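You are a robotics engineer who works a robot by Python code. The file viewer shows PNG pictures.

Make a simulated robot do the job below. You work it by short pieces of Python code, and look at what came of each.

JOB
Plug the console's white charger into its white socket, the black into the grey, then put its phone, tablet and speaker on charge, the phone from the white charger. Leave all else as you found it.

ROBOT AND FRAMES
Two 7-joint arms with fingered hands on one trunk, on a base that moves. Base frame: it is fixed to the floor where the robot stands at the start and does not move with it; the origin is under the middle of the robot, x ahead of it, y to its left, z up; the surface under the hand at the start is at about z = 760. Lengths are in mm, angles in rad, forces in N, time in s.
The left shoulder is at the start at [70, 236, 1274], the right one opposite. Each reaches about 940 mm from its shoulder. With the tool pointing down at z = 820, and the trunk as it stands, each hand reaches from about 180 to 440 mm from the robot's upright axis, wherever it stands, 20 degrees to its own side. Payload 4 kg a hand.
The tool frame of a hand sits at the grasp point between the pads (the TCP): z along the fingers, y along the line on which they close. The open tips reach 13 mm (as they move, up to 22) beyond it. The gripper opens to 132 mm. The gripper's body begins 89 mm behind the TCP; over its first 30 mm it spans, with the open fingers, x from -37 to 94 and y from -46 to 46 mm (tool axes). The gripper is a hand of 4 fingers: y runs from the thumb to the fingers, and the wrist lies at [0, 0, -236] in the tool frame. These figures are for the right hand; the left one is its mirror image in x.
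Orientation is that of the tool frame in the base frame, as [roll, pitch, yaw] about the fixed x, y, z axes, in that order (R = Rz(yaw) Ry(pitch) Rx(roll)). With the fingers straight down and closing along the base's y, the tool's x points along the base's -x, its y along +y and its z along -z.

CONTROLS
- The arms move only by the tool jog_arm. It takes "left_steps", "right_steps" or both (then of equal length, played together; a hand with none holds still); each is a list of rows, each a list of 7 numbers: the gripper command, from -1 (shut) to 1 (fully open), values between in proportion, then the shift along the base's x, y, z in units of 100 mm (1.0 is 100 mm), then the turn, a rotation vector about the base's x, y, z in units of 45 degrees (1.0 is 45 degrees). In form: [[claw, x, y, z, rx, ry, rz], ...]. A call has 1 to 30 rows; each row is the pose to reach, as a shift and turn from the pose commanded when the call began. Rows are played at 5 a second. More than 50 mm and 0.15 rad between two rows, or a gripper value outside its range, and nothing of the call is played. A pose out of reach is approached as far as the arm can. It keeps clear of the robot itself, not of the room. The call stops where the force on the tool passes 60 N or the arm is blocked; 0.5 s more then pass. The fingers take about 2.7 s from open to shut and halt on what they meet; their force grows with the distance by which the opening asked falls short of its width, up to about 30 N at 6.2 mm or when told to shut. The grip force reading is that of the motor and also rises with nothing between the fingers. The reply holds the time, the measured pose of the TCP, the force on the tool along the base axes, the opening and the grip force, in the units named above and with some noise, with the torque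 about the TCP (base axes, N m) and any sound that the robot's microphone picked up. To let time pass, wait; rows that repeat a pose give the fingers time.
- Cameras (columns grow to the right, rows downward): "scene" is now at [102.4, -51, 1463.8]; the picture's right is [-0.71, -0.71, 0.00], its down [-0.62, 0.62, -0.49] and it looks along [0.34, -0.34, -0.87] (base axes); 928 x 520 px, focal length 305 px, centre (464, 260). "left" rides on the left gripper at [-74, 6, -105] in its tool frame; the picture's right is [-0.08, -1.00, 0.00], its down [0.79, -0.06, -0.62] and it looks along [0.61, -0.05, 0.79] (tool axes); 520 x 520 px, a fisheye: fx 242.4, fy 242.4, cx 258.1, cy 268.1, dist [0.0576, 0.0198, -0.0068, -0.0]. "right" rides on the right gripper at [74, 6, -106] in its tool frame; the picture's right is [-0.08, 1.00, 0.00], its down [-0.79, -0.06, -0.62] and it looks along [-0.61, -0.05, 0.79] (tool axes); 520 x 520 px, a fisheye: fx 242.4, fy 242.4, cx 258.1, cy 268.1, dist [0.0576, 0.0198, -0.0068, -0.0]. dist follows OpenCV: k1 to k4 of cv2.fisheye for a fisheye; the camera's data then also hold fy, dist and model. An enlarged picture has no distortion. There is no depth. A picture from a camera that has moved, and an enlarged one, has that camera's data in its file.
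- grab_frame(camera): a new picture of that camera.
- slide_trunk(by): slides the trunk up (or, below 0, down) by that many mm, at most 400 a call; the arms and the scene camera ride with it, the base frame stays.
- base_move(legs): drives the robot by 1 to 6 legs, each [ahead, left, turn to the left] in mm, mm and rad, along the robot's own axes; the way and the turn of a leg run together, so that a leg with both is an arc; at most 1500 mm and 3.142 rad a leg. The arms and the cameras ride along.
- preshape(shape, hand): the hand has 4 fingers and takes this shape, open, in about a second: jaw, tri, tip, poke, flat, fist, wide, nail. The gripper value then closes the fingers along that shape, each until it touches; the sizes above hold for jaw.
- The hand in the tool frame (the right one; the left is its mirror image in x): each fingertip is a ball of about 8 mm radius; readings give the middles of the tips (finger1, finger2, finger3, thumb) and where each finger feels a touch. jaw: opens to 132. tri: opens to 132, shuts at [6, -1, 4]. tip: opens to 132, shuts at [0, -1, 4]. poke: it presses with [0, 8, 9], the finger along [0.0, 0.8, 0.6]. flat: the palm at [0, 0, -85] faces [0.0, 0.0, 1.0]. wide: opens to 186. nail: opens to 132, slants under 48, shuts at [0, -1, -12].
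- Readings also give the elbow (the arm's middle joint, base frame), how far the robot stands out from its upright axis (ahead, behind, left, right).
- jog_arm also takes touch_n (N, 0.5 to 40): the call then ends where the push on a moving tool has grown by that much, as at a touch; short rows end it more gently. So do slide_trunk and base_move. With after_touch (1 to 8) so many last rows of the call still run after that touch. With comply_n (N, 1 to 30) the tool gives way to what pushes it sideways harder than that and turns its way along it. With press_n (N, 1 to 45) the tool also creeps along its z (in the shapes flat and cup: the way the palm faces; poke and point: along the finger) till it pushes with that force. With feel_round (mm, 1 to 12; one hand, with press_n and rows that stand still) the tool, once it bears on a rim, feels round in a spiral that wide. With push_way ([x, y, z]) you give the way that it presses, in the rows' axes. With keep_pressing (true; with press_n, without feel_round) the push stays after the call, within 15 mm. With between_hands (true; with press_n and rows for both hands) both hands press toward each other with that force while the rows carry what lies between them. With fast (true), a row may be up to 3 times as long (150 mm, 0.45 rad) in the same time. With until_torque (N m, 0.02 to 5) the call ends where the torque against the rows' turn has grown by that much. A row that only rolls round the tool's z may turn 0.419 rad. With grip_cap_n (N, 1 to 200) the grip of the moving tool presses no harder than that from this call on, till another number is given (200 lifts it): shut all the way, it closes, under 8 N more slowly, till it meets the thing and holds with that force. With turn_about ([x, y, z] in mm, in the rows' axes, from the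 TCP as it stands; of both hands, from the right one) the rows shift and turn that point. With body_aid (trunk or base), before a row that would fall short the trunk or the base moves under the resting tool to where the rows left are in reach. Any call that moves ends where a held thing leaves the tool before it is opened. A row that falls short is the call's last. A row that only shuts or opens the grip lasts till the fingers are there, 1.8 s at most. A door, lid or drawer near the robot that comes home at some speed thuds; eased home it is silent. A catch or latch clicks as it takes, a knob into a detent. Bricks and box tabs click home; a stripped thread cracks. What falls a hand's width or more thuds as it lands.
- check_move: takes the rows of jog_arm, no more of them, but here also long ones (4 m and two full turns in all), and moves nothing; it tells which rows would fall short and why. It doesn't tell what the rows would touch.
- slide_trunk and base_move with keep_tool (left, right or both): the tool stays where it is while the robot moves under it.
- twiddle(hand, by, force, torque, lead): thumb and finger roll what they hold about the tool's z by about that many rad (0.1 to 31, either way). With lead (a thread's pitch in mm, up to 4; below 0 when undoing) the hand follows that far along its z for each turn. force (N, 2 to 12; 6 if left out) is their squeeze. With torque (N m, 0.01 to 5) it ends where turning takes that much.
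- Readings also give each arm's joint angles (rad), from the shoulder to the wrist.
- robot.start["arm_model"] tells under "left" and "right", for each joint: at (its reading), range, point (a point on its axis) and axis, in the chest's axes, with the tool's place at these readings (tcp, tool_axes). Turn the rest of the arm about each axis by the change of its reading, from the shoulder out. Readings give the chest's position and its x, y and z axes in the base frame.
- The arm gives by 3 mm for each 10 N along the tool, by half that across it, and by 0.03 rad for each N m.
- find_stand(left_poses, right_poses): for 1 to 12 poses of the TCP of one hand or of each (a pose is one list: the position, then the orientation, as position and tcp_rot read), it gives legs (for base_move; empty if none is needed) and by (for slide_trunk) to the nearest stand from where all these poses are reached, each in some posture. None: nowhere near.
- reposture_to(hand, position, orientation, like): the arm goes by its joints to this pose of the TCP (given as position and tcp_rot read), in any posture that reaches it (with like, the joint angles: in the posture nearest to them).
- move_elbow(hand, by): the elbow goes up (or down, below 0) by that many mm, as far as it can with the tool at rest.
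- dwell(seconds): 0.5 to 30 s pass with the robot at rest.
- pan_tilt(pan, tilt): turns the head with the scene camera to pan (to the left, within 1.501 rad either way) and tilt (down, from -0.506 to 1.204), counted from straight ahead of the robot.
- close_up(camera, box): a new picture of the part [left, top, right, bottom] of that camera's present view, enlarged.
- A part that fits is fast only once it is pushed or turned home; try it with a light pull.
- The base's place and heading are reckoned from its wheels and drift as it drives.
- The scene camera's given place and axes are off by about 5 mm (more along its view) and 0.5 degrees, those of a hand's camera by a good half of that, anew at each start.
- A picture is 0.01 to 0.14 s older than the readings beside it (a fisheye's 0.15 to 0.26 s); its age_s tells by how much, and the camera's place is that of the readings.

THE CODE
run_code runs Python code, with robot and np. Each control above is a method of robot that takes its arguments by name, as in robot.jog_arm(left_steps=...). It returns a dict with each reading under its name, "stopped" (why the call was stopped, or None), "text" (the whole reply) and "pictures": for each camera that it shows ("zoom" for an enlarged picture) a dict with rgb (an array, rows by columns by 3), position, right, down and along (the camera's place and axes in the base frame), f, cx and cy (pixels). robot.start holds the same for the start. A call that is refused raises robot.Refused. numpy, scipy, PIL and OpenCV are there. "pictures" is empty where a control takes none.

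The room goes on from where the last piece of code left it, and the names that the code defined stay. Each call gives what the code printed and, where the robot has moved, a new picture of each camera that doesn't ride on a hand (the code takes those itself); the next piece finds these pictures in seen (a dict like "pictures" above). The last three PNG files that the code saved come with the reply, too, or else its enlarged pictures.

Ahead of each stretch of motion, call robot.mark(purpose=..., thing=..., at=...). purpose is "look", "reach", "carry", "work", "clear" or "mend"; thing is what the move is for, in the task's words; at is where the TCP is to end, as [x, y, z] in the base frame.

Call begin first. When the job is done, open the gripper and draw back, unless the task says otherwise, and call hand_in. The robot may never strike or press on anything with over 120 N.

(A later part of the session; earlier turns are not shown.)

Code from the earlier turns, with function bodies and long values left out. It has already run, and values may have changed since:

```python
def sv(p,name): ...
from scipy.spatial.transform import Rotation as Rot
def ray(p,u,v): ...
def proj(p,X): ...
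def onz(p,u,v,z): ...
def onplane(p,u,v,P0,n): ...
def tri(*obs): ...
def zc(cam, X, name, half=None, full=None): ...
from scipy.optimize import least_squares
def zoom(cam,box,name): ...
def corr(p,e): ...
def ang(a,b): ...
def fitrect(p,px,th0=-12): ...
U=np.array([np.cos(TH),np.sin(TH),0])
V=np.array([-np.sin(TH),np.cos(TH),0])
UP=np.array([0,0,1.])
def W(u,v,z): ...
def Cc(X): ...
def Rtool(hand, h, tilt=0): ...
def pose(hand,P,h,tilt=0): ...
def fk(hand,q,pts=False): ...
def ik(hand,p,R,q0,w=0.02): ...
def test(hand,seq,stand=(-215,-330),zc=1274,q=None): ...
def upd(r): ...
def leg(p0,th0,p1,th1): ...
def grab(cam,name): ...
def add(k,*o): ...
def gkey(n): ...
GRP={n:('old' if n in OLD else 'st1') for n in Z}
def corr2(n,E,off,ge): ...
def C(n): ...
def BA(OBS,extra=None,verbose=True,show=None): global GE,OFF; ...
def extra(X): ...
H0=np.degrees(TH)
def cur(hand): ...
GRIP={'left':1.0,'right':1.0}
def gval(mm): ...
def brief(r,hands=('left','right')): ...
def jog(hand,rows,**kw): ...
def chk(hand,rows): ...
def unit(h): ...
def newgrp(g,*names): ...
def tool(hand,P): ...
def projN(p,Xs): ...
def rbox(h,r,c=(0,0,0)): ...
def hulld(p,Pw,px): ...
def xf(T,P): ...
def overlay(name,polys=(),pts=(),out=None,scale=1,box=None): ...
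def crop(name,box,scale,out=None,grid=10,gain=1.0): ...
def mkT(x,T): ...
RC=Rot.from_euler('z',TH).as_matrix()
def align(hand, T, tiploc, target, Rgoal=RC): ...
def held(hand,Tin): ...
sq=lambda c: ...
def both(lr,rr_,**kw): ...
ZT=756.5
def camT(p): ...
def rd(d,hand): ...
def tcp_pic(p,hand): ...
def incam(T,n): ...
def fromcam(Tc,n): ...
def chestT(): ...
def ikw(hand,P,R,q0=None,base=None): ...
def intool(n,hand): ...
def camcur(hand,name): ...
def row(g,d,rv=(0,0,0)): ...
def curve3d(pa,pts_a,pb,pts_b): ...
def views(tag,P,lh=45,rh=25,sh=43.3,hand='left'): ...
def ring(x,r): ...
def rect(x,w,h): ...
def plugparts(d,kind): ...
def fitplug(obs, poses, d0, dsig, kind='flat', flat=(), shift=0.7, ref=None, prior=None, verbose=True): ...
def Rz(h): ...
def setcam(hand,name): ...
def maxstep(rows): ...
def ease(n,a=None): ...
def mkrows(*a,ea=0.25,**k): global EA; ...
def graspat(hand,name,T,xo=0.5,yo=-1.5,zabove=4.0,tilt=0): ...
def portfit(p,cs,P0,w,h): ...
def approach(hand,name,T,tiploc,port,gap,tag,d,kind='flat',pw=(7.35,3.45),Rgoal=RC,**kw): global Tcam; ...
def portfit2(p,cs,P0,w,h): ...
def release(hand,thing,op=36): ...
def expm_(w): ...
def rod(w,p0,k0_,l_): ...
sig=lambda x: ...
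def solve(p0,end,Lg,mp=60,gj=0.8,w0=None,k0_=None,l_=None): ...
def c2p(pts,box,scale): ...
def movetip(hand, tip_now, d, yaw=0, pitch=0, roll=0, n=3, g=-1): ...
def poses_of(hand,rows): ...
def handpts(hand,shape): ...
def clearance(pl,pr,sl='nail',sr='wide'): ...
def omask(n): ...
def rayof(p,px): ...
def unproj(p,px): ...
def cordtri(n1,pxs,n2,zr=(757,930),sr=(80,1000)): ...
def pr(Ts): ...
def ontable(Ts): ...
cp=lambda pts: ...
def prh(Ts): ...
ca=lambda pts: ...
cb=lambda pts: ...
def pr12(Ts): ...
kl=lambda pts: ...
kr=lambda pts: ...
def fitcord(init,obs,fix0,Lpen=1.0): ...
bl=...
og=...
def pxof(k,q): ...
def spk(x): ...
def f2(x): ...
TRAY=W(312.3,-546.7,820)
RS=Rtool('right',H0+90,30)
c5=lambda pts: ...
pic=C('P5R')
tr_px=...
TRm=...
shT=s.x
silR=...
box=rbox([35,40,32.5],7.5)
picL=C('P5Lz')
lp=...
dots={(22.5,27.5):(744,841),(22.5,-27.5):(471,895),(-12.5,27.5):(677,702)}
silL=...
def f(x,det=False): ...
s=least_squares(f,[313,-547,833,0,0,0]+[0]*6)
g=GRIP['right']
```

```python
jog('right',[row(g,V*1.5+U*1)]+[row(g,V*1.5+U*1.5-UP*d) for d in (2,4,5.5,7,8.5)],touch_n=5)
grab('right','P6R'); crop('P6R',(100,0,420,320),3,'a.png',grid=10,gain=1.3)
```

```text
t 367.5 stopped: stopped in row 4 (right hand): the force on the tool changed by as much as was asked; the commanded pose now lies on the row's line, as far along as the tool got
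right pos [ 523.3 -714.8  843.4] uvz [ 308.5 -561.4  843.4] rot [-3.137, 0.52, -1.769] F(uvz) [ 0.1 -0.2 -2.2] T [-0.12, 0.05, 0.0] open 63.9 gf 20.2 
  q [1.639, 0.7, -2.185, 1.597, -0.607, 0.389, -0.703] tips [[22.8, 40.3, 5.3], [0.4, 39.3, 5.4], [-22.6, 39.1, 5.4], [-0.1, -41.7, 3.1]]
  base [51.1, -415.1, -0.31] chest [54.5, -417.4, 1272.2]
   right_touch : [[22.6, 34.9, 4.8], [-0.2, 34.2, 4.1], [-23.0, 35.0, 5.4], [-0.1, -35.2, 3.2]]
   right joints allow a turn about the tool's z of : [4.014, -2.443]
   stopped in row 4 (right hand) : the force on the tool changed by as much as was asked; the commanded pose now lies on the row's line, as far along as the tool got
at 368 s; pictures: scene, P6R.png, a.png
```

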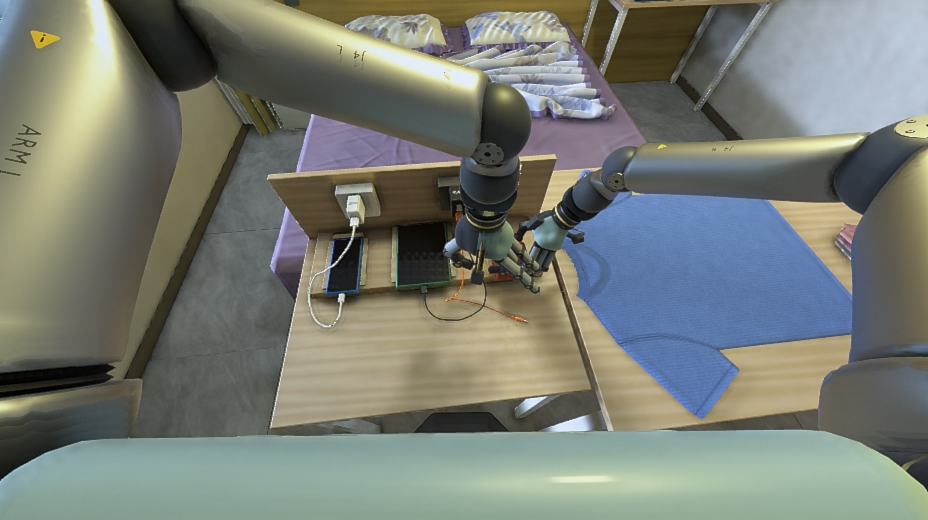

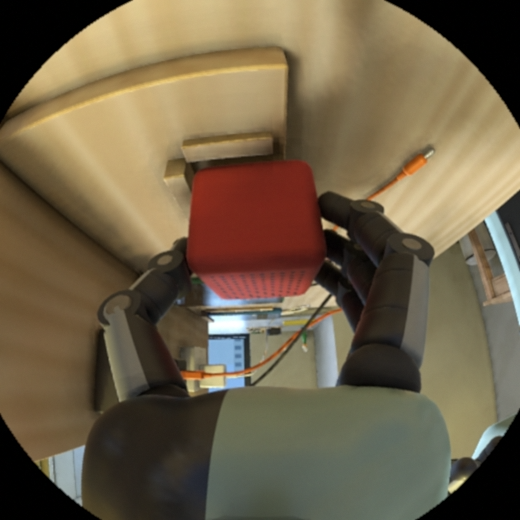

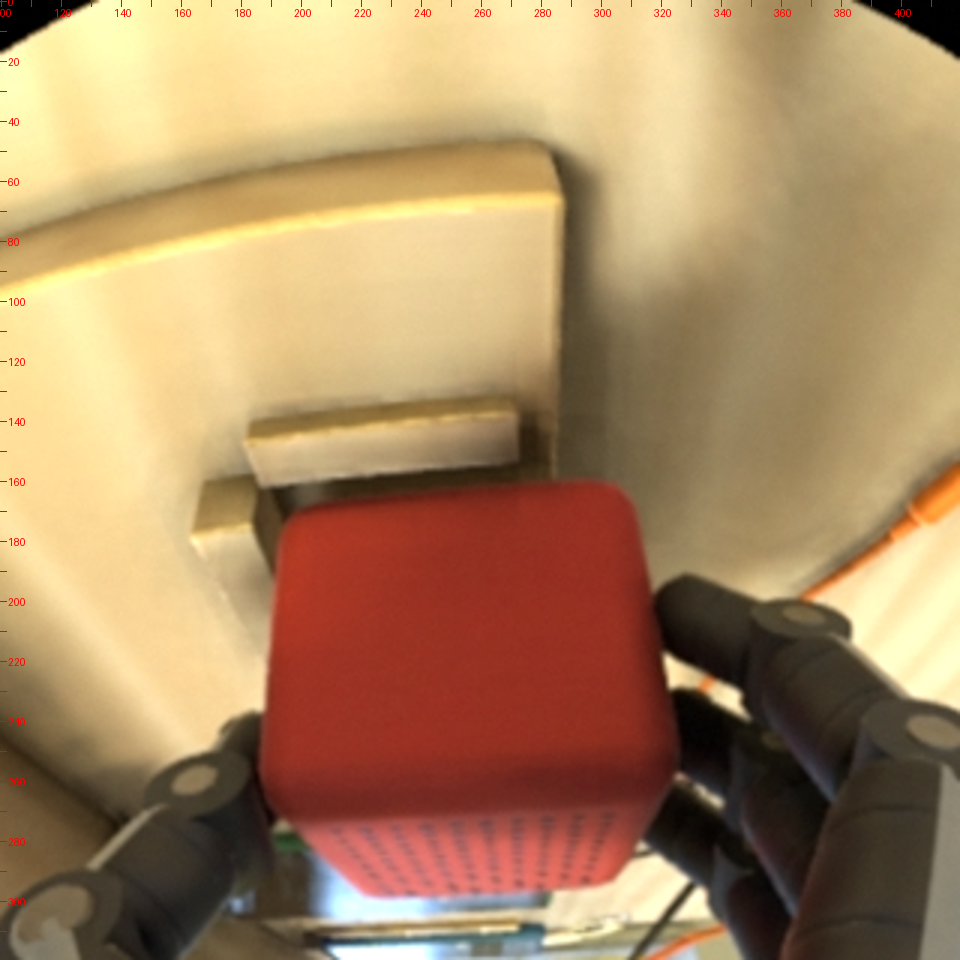

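```python
zoom('right',[160,110,330,280],'P7R'); zoom('left',[int(v) for v in (proj(C('P1L'),W(320,-510,800))[0]-42,proj(C('P1L'),W(320,-510,800))[1]-42,proj(C('P1L'),W(320,-510,800))[0]+42,proj(C('P1L'),W(320,-510,800))[1]+42)],'P7L')
GRP['P7R']=GRP['P7L']='gP7'
crop('P7R',(0,0,520,520),2,'a.png',grid=20,gain=1.3); crop('P7L',(0,0,520,520),2,'b.png',grid=20,gain=1.4)
zc('scene',TRAY,'P7S'); 
```

```text
P7R 2.59 times; it has an f, cx and cy of its own (520, 520, 3)
P7L 6.02 times; it has an f, cx and cy of its own (520, 520, 3)
P7S 5.98 times; it has an f, cx and cy of its own (520, 928, 3)
at 368 s; pictures: a.png, b.png, P7S.png
```

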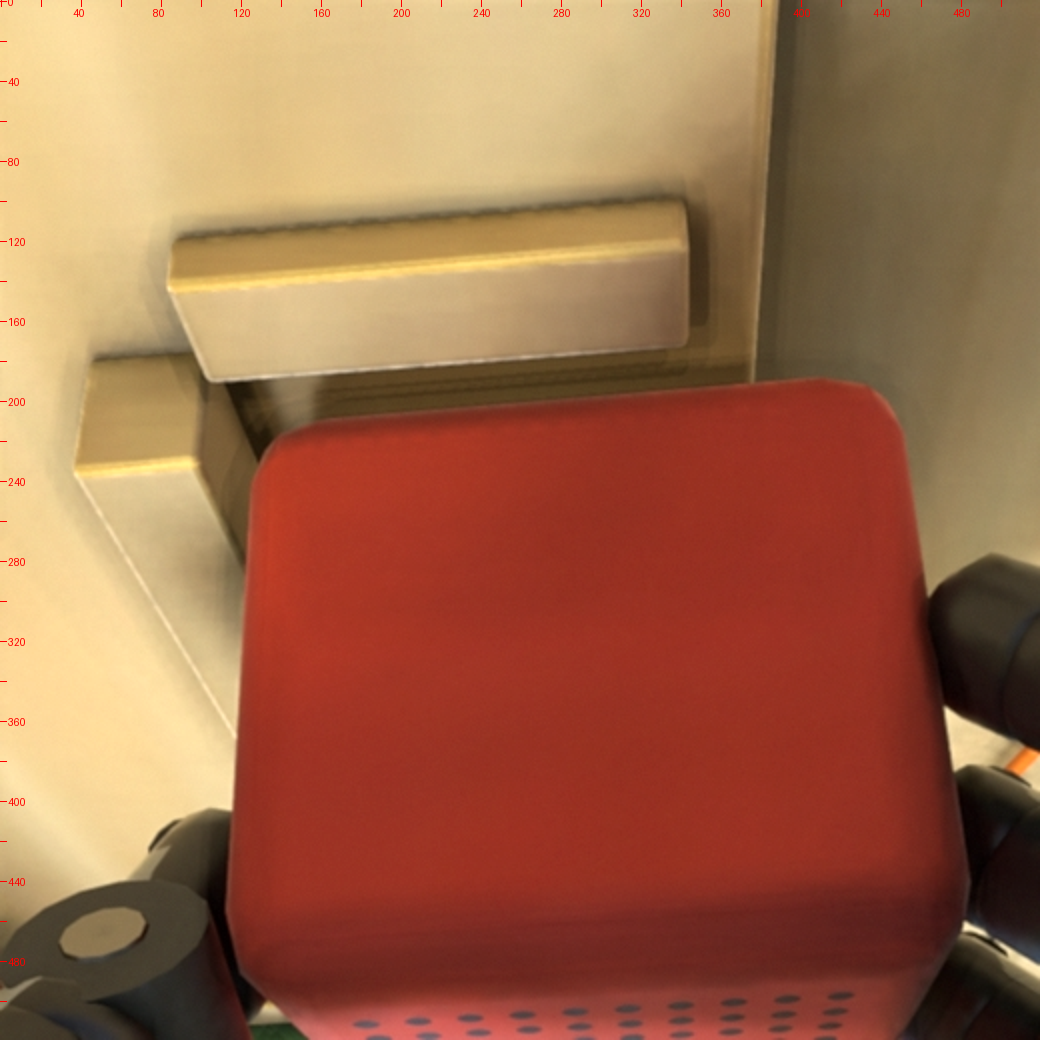

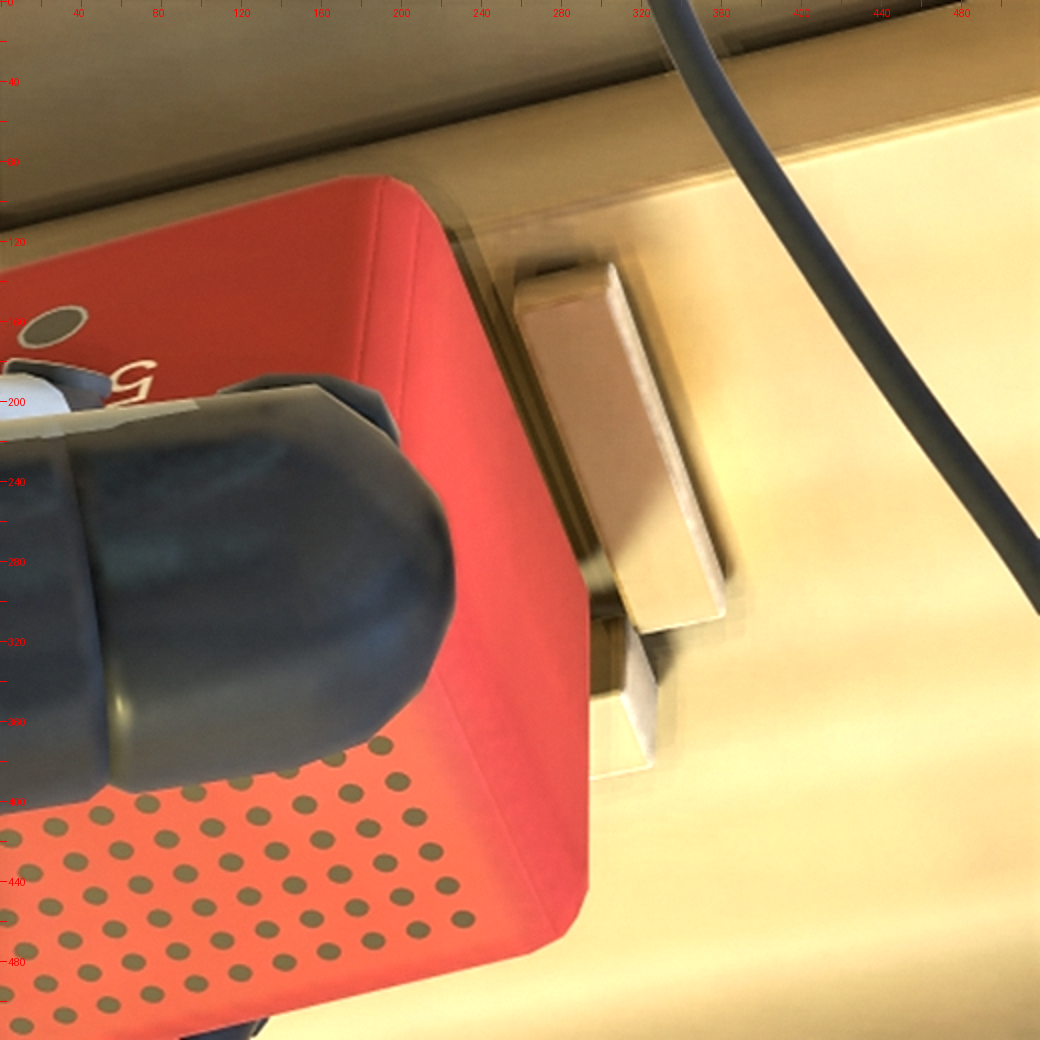

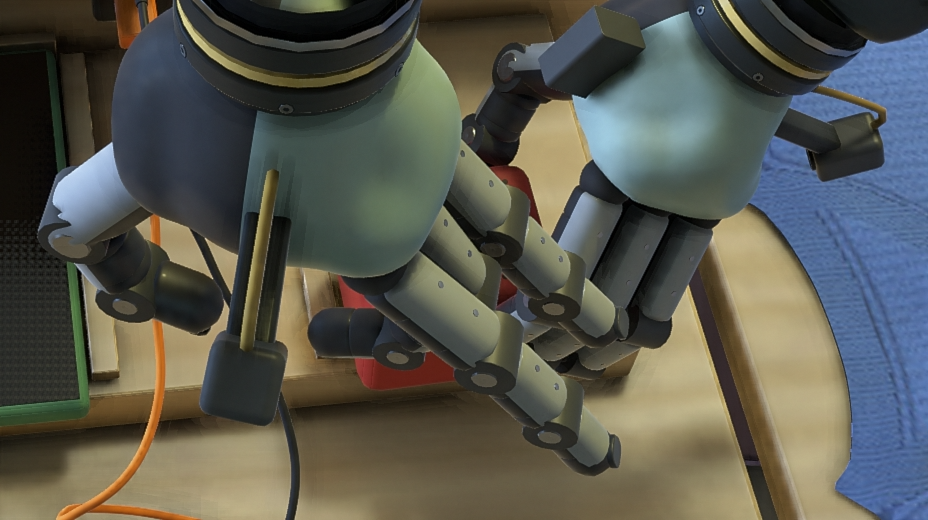

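```python
pR_,pL_=C('P7R'),C('P7L')
def boxpts(u0,u1,v0,v1,z0,z1): return np.array([W(u,v,z) for u in(u0,u1) for v in(v0,v1) for z in(z0,z1)])
railR=boxpts(296.2,346.2,-599.7,-587.7,786.5,794.5); railL=boxpts(296.2,346.2,-505.7,-493.7,786.5,794.5); stop=boxpts(347.2,360.2,-586.7,-506.7,786.5,803.5)
oR={'railR':cp([(300,227),(500,213),(660,201),(686,215),(689,290),(688,340),(600,352),(400,369),(230,381),(188,335),(168,285),(172,250)]),
    'stop':cp([(130,357),(180,354),(85,410),(75,470),(150,598),(225,720),(240,420)]),
    'spk':cp([(320,422),(570,400),(810,378),(872,389),(902,428),(935,640),(969,885),(962,925),(925,1000),(290,1025),(240,965),(227,910),(240,690),(252,485),(274,441)])}
oL={'railL':cp([(560,274),(605,263),(616,275),(668,425),(724,585),(725,612),(680,625),(640,632),(578,475),(518,318),(516,290)]),
    'stop':cp([(654,765),(620,772),(656,700),(645,662)]),
    'spk':cp([(20,265),(180,221),(345,177),(388,176),(412,186),(437,215),(512,405),(588,595),(588,750),(588,885),(566,936),(528,954),(360,993),(200,1030)])}
def f(x,det=False):
    T=(W(*x[:3]),RC@Rot.from_euler('xyz',x[3:6],degrees=True).as_matrix()); b=rbox([35+x[12],40+x[13],32.5+x[14]],7.5+x[15]); G={'railR':railR,'railL':railL,'stop':stop,'spk':xf(T,b)}
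    r=[hulld(pR_,G[k]+x[6:9],px) for k,px in oR.items()]+[hulld(pL_,G[k]+x[9:12],px) for k,px in oL.items()]+[x[3:6]/3,x[6:12]/3,x[12:]/0.7]
    return r if det else np.concatenate(r)
s=least_squares(f,[309,-547,825,0,0,0]+[0]*10,loss='soft_l1'); print(s.x); print([np.round(a,1) for a in f(s.x,True)])
print(np.sqrt(np.diag(np.linalg.pinv(s.jac.T@s.jac)))[:6])
```

```text
[ 308.2 -546.6  825.1   -3.1   -0.2    0.6    3.8    2.4   -3.4    3.1   -1.9   -7.6    0.4   -0.4    0.9    0.8]
[array([-0.6, -1.5, -1.9,  0.7,  0.6,  0.2, -6.6, -5.5, -5.8, -0.8,  0.9,  1.2]), array([-2.3, -2.7,  0.4,  0.8, -0.3, -0.5, -1.4]), array([-0.4, -0. ,  0.9, -0.1,  0. ,  0.8, -0.1, -1.5,  0.1, -0. , -1.7,  0.1,  0.1,  0.1, -0. ]), array([-1.2, -0.8, -0.9, -0.9, -0.3,  0.6, -2.2, -2.8, -3.4, -3. , -0.4]), array([ 0.2, -1. , -0.7, -2.6]), array([ 0.4,  0.6,  0.1, -0.7, -0.3,  0.1, -0.6,  0. , -0.1,  0.5,  1.2,  0.6,  0.2, -0.2]), array([-1. , -0.1,  0.2]), array([ 1.3,  0.8, -1.1,  1. , -0.6, -2.5]), array([ 0.5, -0.5,  1.3,  1.1])]
[0.2 0.2 0.4 0.3 0.2 0.3]
at 368 s; pictures: none, as the robot has not moved
```

```python
foot=W(308,-548,792)
rows=movetip('right',foot,V*2.0+UP*0.3,roll=2.6,n=3,g=g)
last=np.array(rows[-1])
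rows+=[list(map(float,last+np.r_[0,(-UP*d+U*min(d,5)*0.3)/100,0,0,0])) for d in (2,4,5.5,7)]
jog('right',rows,touch_n=5)
grab('right','P6R'); crop('P6R',(100,0,420,320),3,'a.png',grid=10,gain=1.3)
```

```text
t 369.6 stopped: stopped in row 7 (right hand): the force on the tool changed by as much as was asked; the commanded pose now lies on the row's line, as far along as the tool got
right pos [ 525.2 -714.7  837.3] uvz [ 310.3 -560.9  837.3] rot [-3.14, 0.567, -1.771] F(uvz) [-0.3 -1.1 -2.8] T [-0.06, 0.05, -0.04] open 63.9 gf 19.8 
  q [1.604, 0.712, -2.175, 1.566, -0.572, 0.426, -0.728] tips [[22.8, 40.3, 5.3], [0.4, 39.3, 5.4], [-22.6, 39.1, 5.4], [-0.1, -41.7, 3.1]]
  base [51.1, -415.1, -0.31] chest [54.5, -417.7, 1272.1]
   right_touch : [[22.9, 35.2, 5.3], [0.5, 35.1, 4.0], [-22.5, 34.3, 5.3], [0.7, -35.1, 3.2]]
   right joints allow a turn about the tool's z of : [4.014, -2.443]
   stopped in row 7 (right hand) : the force on the tool changed by as much as was asked; the commanded pose now lies on the row's line, as far along as the tool got
at 370 s; pictures: scene, P6R.png, a.png
```

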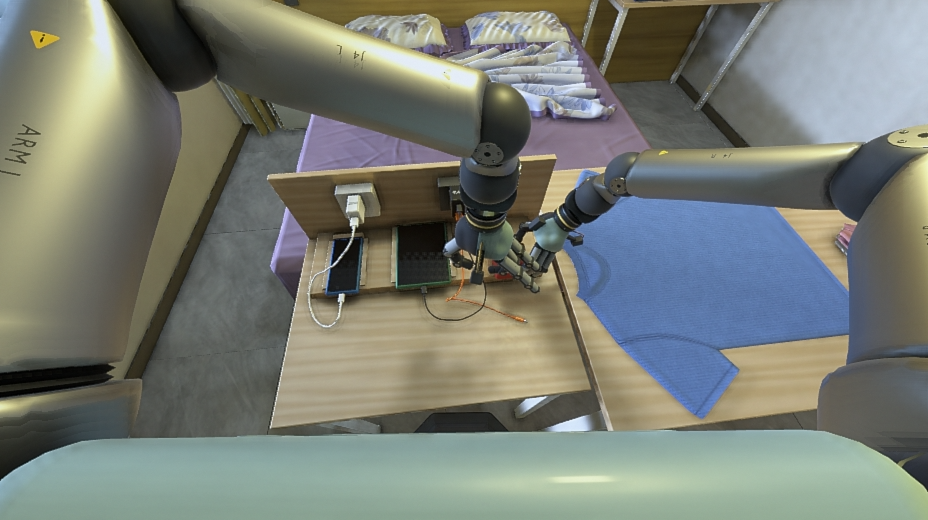

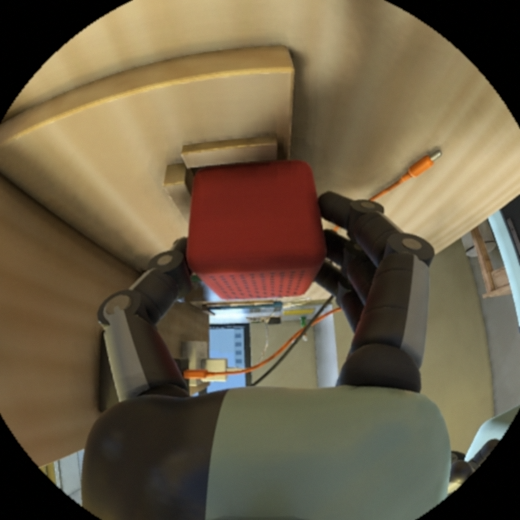

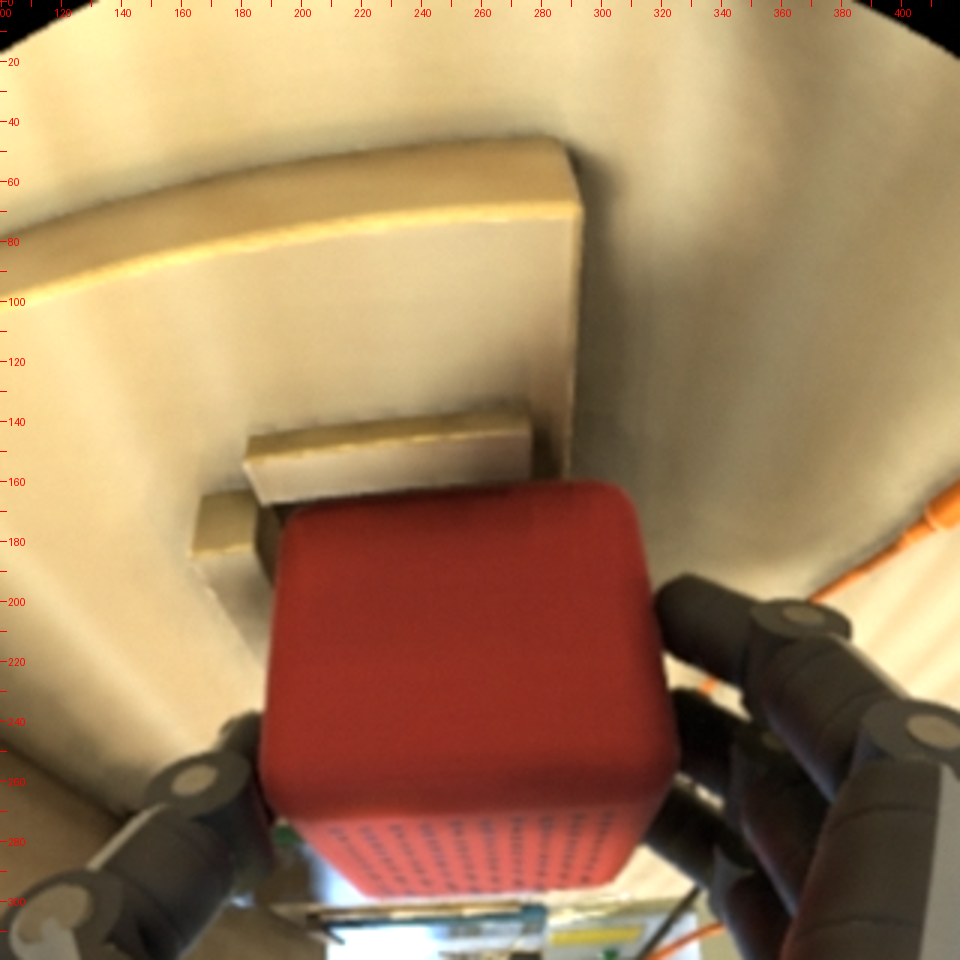

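```python
jog('right',[row(g,U*d-UP*0.5) for d in (1.5,3,4.2,5.2)],touch_n=4)
PGT=cur('right'); PGT_pic=grab('right','P8R'); GRP['P8R']='gP8'
p,R=cur('right')
PPARK=W(262,-735,897)
robot.mark(purpose='clear',thing='speaker',at=list(map(float,PPARK)))
go=gval(92)
zt=R[:,2]
rows=[row(gval(72),-UP*0.5),row(go,-UP*0.3),row(go,-zt*4)]
pre=mkrows('right',PPARK,RS,via=[p-zt*35-V*5,p-zt*55-V*50-U*5],g=go,n=14)
for r_ in pre: r_[0]=go
pre=[r_ for r_ in pre if np.linalg.norm(r_[1:4])*100>6]
rows+=pre
print(maxstep(rows), clearance([cur('left')]*len(rows),poses_of('right',rows))); print(np.array([Cc(q[0]) for q in poses_of('right',rows)]).round(0))
```

```text
t 371.2 stopped: stopped in row 4 (right hand): the force on the tool changed by as much as was asked; the commanded pose now lies on the row's line, as far along as the tool got
right pos [ 526.7 -715.6  837.7] uvz [ 312.  -561.4  837.7] rot [-3.14, 0.567, -1.771] F(uvz) [-1.  -1.  -3.7] T [0.0, 0.11, -0.05] open 63.9 gf 20.2 
  q [1.602, 0.709, -2.173, 1.557, -0.574, 0.431, -0.728] tips [[23.4, 40.9, 5.2], [-0.2, 41.3, 5.1], [-22.8, 41.6, 5.1], [-0.5, -40.3, 3.2]]
  base [51.1, -415.1, -0.31] chest [54.5, -417.5, 1272.2]
   right_touch : [[22.8, 36.2, 5.2], [0.2, 34.6, 5.0], [-22.9, 34.7, 5.1], [0.4, -35.7, 3.2]]
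   right joints allow a turn about the tool's z of : [4.014, -2.443]
   stopped in row 4 (right hand) : the force on the tool changed by as much as was asked; the commanded pose now lies on the row's line, as far along as the tool got
(np.float64(20.242304942136734), 0.004183896356285534) [ 86.  86.  84.  80.  73.  71.  74.  82.  92. 102. 114. 128. 142. 154. 161. 163.]
[[ 312. -561.  837.]
 [ 312. -561.  837.]
 [ 312. -564.  841.]
 [ 312. -567.  848.]
 [ 312. -576.  859.]
 [ 312. -589.  869.]
 [ 311. -607.  876.]
 [ 309. -627.  881.]
 [ 306. -645.  885.]
 [ 301. -662.  888.]
 [ 295. -680.  891.]
 [ 286. -697.  894.]
 [ 277. -714.  896.]
 [ 269. -726.  897.]
 [ 264. -733.  897.]
 [ 262. -735.  897.]]
at 371 s; pictures: scene, P8R.png
```

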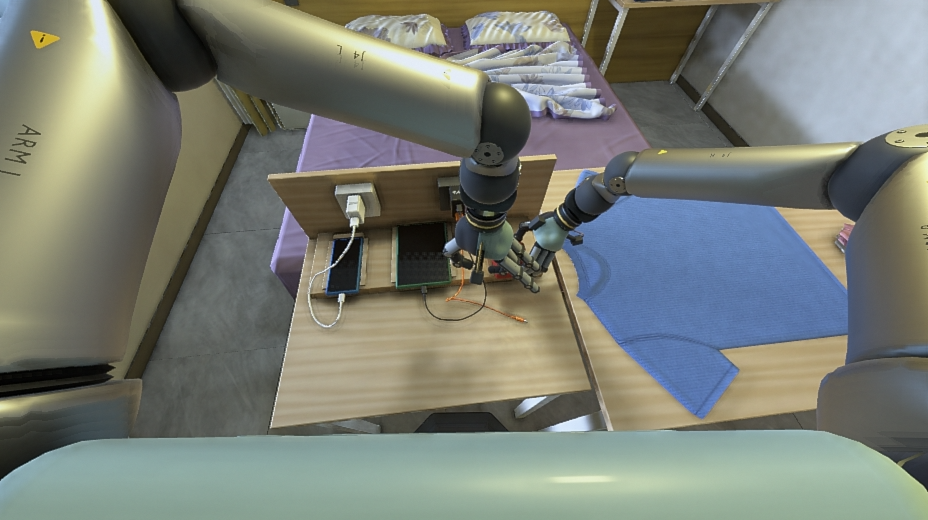

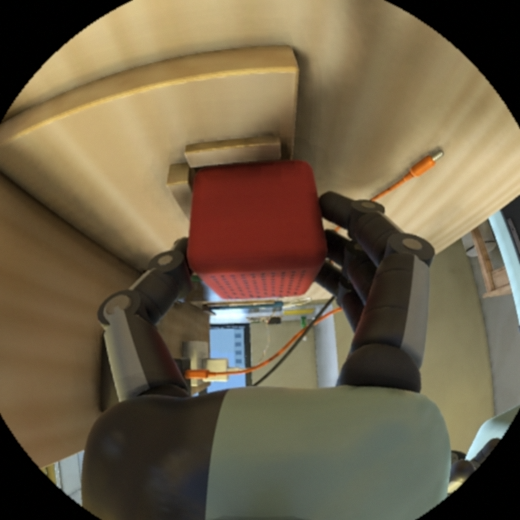

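```python
rows=[row(g,-UP*1.5)]+[list(map(float,np.array(r_)+np.r_[0,0,0,-0.012,0,0,0])) for r_ in rows]
BAR=W(176,-552,ZT+5.3); hB=-113
RB=Rtool('left',H0+hB)
PB=BAR-unit(H0+hB)*4; PB[2]=ZT+62
lr=mkrows('left',PB,RB,via=[W(185,-520,935),W(179,-545,875)],g=gval(26),n=22,dyaw=-93,rspan=(0,0.8))
lr=[row(GRIP['left'],[0,0,0])]*6+lr
rr2=rows+[rows[-1]]*(len(lr)-len(rows))
print(len(lr),maxstep(lr),clearance(poses_of('left',lr),poses_of('right',rr2)))
def cordclear(hand,ps,shape='nail'):
    A=handpts(hand,shape); cs_=np.vstack([bl,og[:170]])
    return np.round([ (np.linalg.norm(xf(T,A[:,:3])[:,None]-cs_[None],axis=2)-A[:,3:]).min() for T in ps])
print(cordclear('left',poses_of('left',lr)+[(PB-UP*62,RB)]))
print(robot.check_move(left_steps=lr,right_steps=rr2)['text'][:200])
```

```text
28 (np.float64(13.504498618559868), 0.1235551993158291) [ 87.  87.  87.  85.  81.  74.  72.  74.  80.  84.  89.  95. 104. 115. 125. 135. 143. 146. 142. 134. 128. 123. 117. 111. 108. 106. 105. 104.]
[110. 110. 110. 110. 110. 110. 110. 109. 109. 108. 107. 107. 106. 104. 104. 105. 103. 100.  96.  92.  89.  86.  81.  79.  76.  72.  70.  69.  21.]
every row is in reach
left fingertips at the last pose, as now bent (base frame): [[327.0, -597.0, 831.0], [380.0, -663.0, 830.0], [302.0, -636.0, 830.0], [417.0, -689.0, 831.0]]
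right fingertips at t
at 371 s; pictures: scene
```

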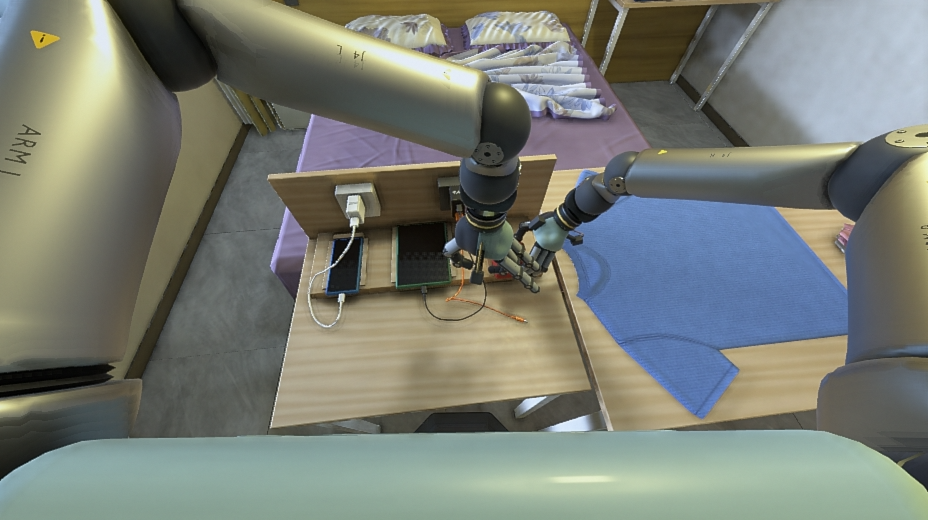

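```python
robot.mark(purpose='clear',thing='speaker',at=list(map(float,PPARK)))
k=7
both(lr[:k],rr2[:k],grip_cap_n=200) if False else None
robot.mark(purpose='reach',thing="speaker's barrel plug",at=list(map(float,PB-UP*58)))
both(lr+[lr[-1]]*2,rr2+[rr2[-1]]*2,grip_cap_n=200)
views('Q1',BAR,lh=45,rh=45,sh=0); grab('left','lf'); grab('right','rf')
crop('Q1L',(0,0,520,520),2,'a.png',grid=20); crop('Q1R',(0,0,520,520),2,'b.png',grid=20); crop('rf',(0,0,520,520),2,'c.png',grid=20)
```

```text
t 382.7 stopped: None
left pos [ 399.1 -675.6  817.7] uvz [ 178.9 -548.6  817.7] rot [-3.141, -0.002, -2.184] F(uvz) [ 0.3  0.5 -0.5] T [0.0, -0.01, 0.05] open 26.7 gf 0.0 
  q [1.581, -0.283, -2.063, 1.419, -1.077, 0.077, -0.157] tips [[-22.8, 103.0, -12.6], [-0.1, 21.4, -10.6], [23.4, 101.5, -10.9], [0.1, -23.2, -12.1]]
right pos [ 443.2 -874.8  896.1] uvz [ 263.1 -734.4  896.1] rot [-3.139, 0.525, -1.774] F(uvz) [0.9 0.2 0.7] T [0.01, -0.02, -0.03] open 87.6 gf 0.0 
  q [1.759, 1.066, -2.164, 1.585, -0.899, 0.557, -1.087] tips [[22.9, 53.2, 4.8], [0.6, 54.5, 5.1], [-23.1, 54.4, 4.4], [-0.2, -54.8, 2.4]]
  base [51.1, -415.1, -0.31] chest [52.0, -418.5, 1274.7]
   left_mean force : [-0.32, -0.05, -0.38]
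   right_mean force : [-0.26, -0.02, -0.11]
   left joints allow a turn about the tool's z of : [2.967, -3.316]
   right joints allow a turn about the tool's z of : [4.189, -1.92]
Q1L 5.47 times; it has an f, cx and cy of its own (520, 520, 3)
Q1R 5.13 times; it has an f, cx and cy of its own (520, 520, 3)
at 383 s; pictures: scene, a.png, b.png, c.png
```

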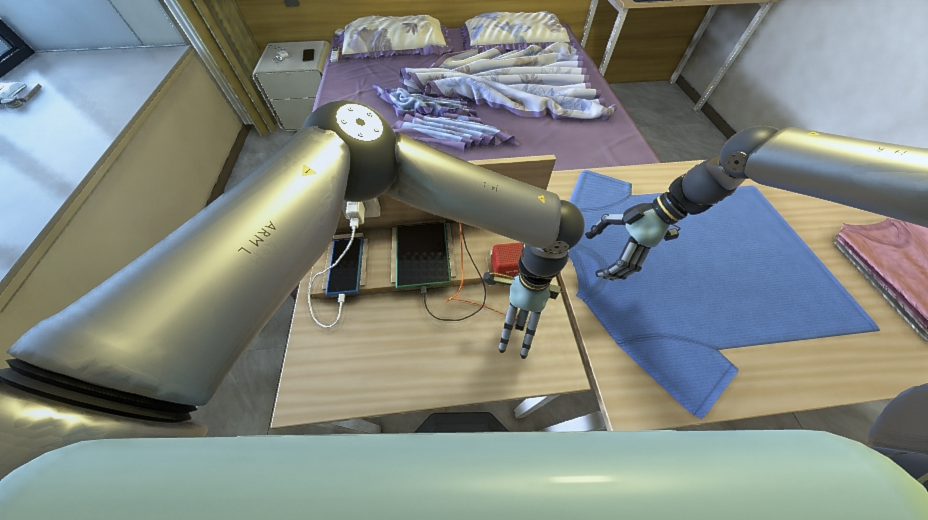

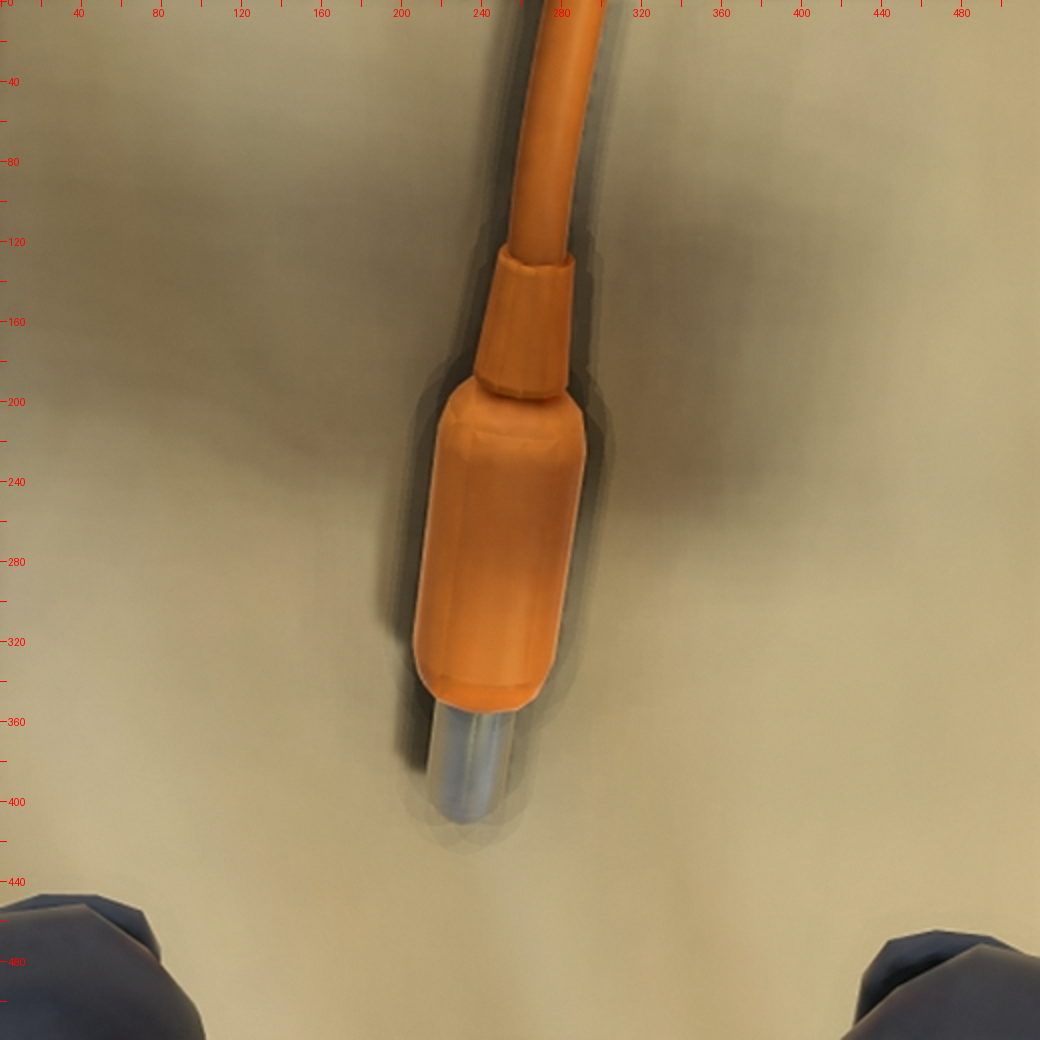

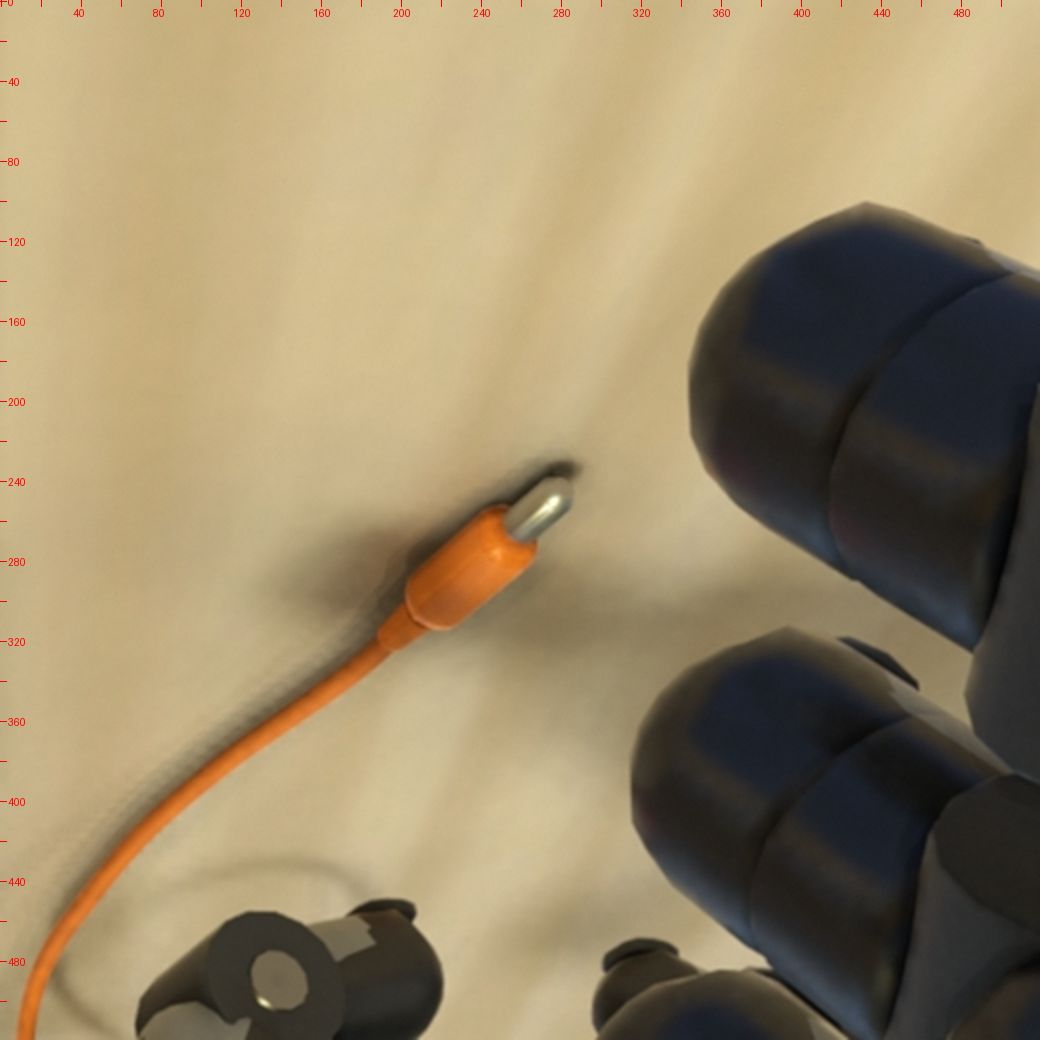

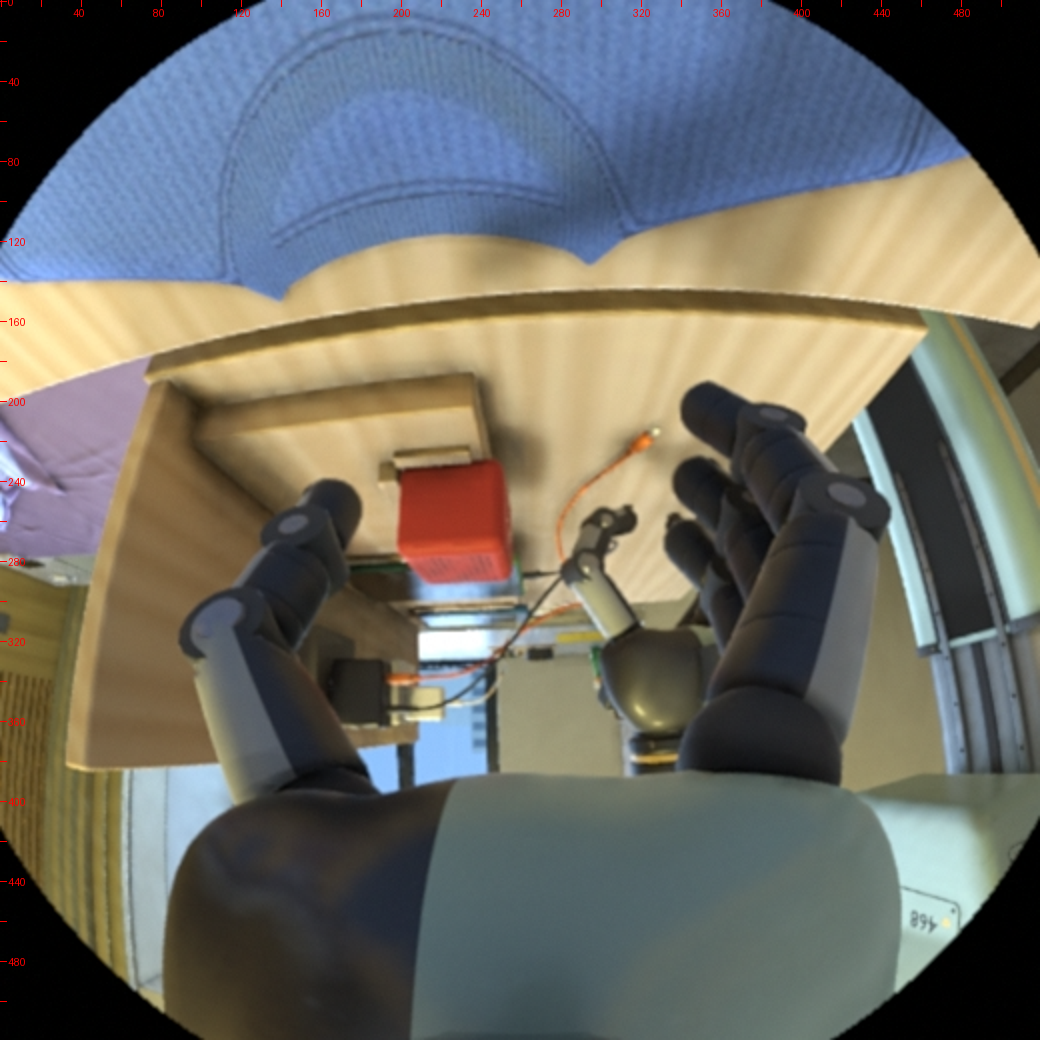

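```python
obs={'Q1L':('a',{'B':cp([(470,380),(452,395),(440,423),(427,530),(414,640),(420,676),(437,701),(478,712),(518,709),(538,694),(554,660),(570,550),(586,445),(582,414),(568,394)]),
 'M':cp([(436,712),(428,790),(437,812),(465,823),(496,815),(508,790),(515,722)]),
 'S':cp([(500,252),(487,315),(475,376),(574,262),(571,320),(568,385),(522,399)])}),
 'Q1R':('a',{'B':cp([(405,598),(410,575),(445,541),(478,511),(502,505),(537,548),(530,567),(490,598),(452,628),(432,629),(415,618)]),
 'M':cp([(515,502),(543,479),(560,477),(572,490),(570,508),(540,534)]),'S':cp([(378,630),(398,607),(384,648),(400,649),(422,633)])})}
dB0=[22,10.2,10.2,2.2,9.5,2.75,2.75,1.3,8.2,3.1,2.4]
Ts_,dB=fitplug(obs,{'a':(BAR,Rot.from_euler('z',H0+hB,degrees=True).as_matrix())},dB0,[2,1,.01,.7,1,.3,.01,.5,1,.3,.3],'round',flat=('a',),ref='Q1L')
TB=Ts_['a']; pB=plugparts(dB,'round')
overlay('Q1L',[xf(TB,pB[k]) for k in pB],[],out='a.png',scale=2)
```

```text
dims [22.5  9.6 10.2  3.1  8.8  2.7  2.8  1.   8.5  2.9  2.3]
shifts {('left', 'gQ1'): [-0.0, -0.0, 0.0], ('right', 'gQ1'): [2.4, 0.2, 0.3]}
{'Q1LB': [-1.1, 0.7, -0.6, -0.2, 0.1, 0.8, 0.9, -0.6, -0.5, -0.1, -0.7, -0.9, -0.8, 0.3, -1.4], 'Q1LM': [0.1, -0.6, 0.1, -0.3, 0.8, 0.9, -0.4], 'Q1LS': [-0.2, -0.1, -0.4, 0.1, 0.3, 0.8, -1.7], 'Q1RB': [-0.1, 0.6, 1.5, 1.8, -0.1, 0.2, 1.8, 0.8, 1.1, 0.3, -0.5], 'Q1RM': [0.4, -0.2, -0.1, -0.6, -0.3, -0.2], 'Q1RS': [-0.4, -0.3, 0.3, 0.0, -0.4]}
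a [ 174.8 -551.8  762.1] rpy [   0.1   -0.4 -115.3] tip [ 166.2 -569.9  762.2] sd [0.1 0.2 0.5] [0.6 0.7 0.1]
at 383 s; pictures: a.png
```

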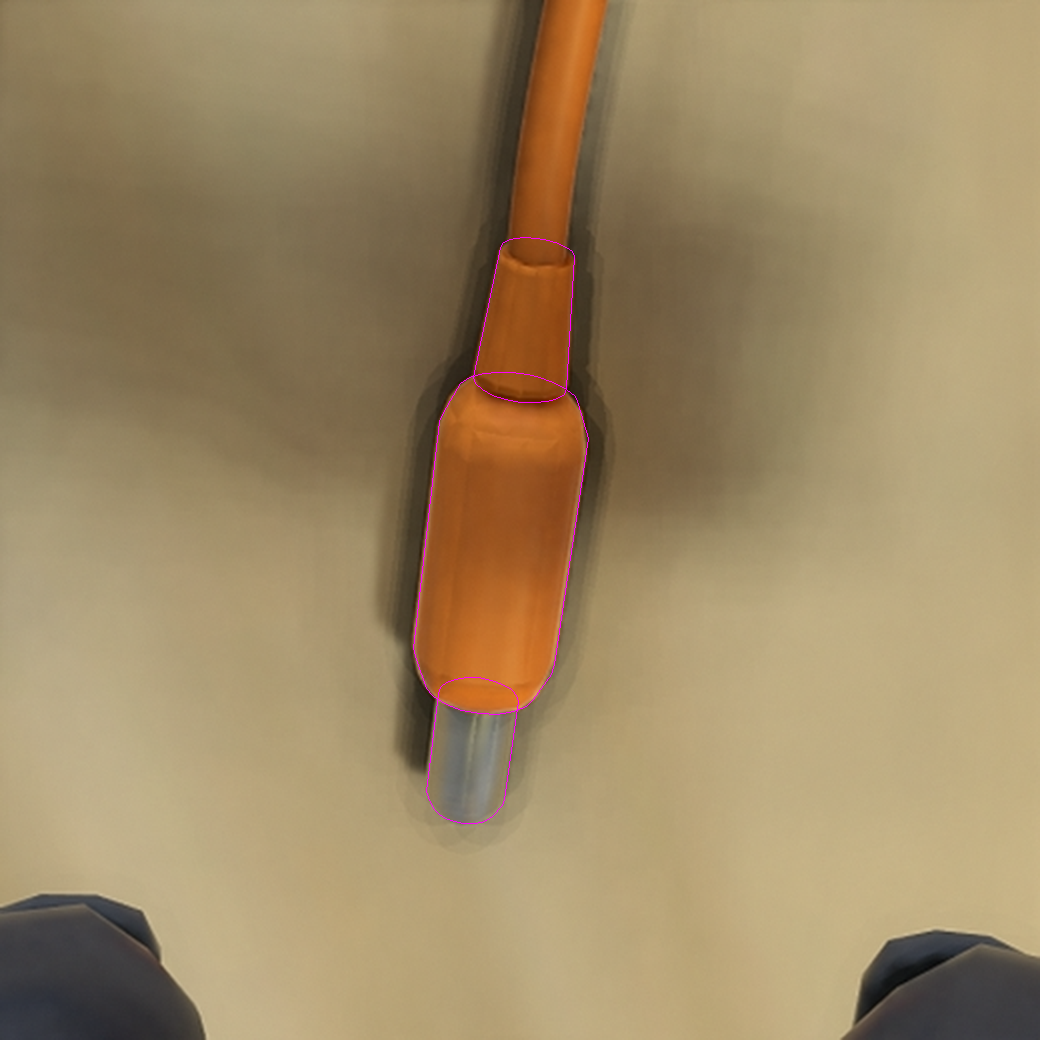

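```python
P,R=graspat('left','Q1L',TB,xo=4.5,yo=-1.3,zabove=4.0); print(Cc(P))
robot.mark(purpose='reach',thing="speaker's barrel plug",at=list(map(float,P-UP*4)))
g=gval(22)
rows=mkrows('left',P,R,g=g,n=7)
jog('left',rows+[rows[-1]],touch_n=6)
jog('left',[row(g,-UP*1.5)]*5,press_n=3)
views('Q2',TB[0],lh=48,rh=0,sh=0); crop('Q2L',(0,0,520,520),2,'a.png',grid=20,gain=1.3)
```

```text
[ 175.5 -547.2  760.5]
t 385.7 stopped: None
left pos [ 396.9 -674.7  762.5] uvz [ 176.5 -548.2  762.5] rot [3.135, 0.001, -2.22] F(uvz) [ 0.2 -0.2 -0.7] T [0.01, 0.0, 0.01] open 22.2 gf 0.0 
  q [1.414, -0.286, -2.054, 1.288, -1.108, -0.026, -0.307] tips [[-22.8, 102.4, -10.7], [-0.1, 18.7, -10.9], [23.2, 103.2, -11.4], [0.0, -19.8, -11.4]]
  base [51.1, -415.1, -0.31] chest [53.1, -419.8, 1269.9]
   left joints allow a turn about the tool's z of : [2.793, -3.491]
t 387.1 stopped: None
left pos [ 396.4 -673.5  756.1] uvz [ 175.8 -547.1  756.1] rot [3.137, 0.001, -2.22] F(uvz) [0.5 0.2 2. ] T [0.0, -0.05, -0.01] open 22.7 gf 0.1 
  q [1.401, -0.291, -2.063, 1.272, -1.1, -0.03, -0.314] tips [[-22.8, 102.4, -10.7], [-0.1, 18.7, -10.9], [23.2, 103.2, -11.4], [-0.1, -20.1, -12.5]]
  base [51.1, -415.1, -0.31] chest [52.6, -419.5, 1270.0]
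   left_mean force : [0.01, 0.16, 1.07]
   left_touch : [None, [0.1, 16.7, -3.2], None, [-0.1, -20.5, -2.8]]
   right_mean force : [0.16, 0.08, 0.1]
   left joints allow a turn about the tool's z of : [2.793, -3.491]
Q2L 5.29 times; it has an f, cx and cy of its own (520, 520, 3)
at 387 s; pictures: scene, Q2L.png, a.png
```

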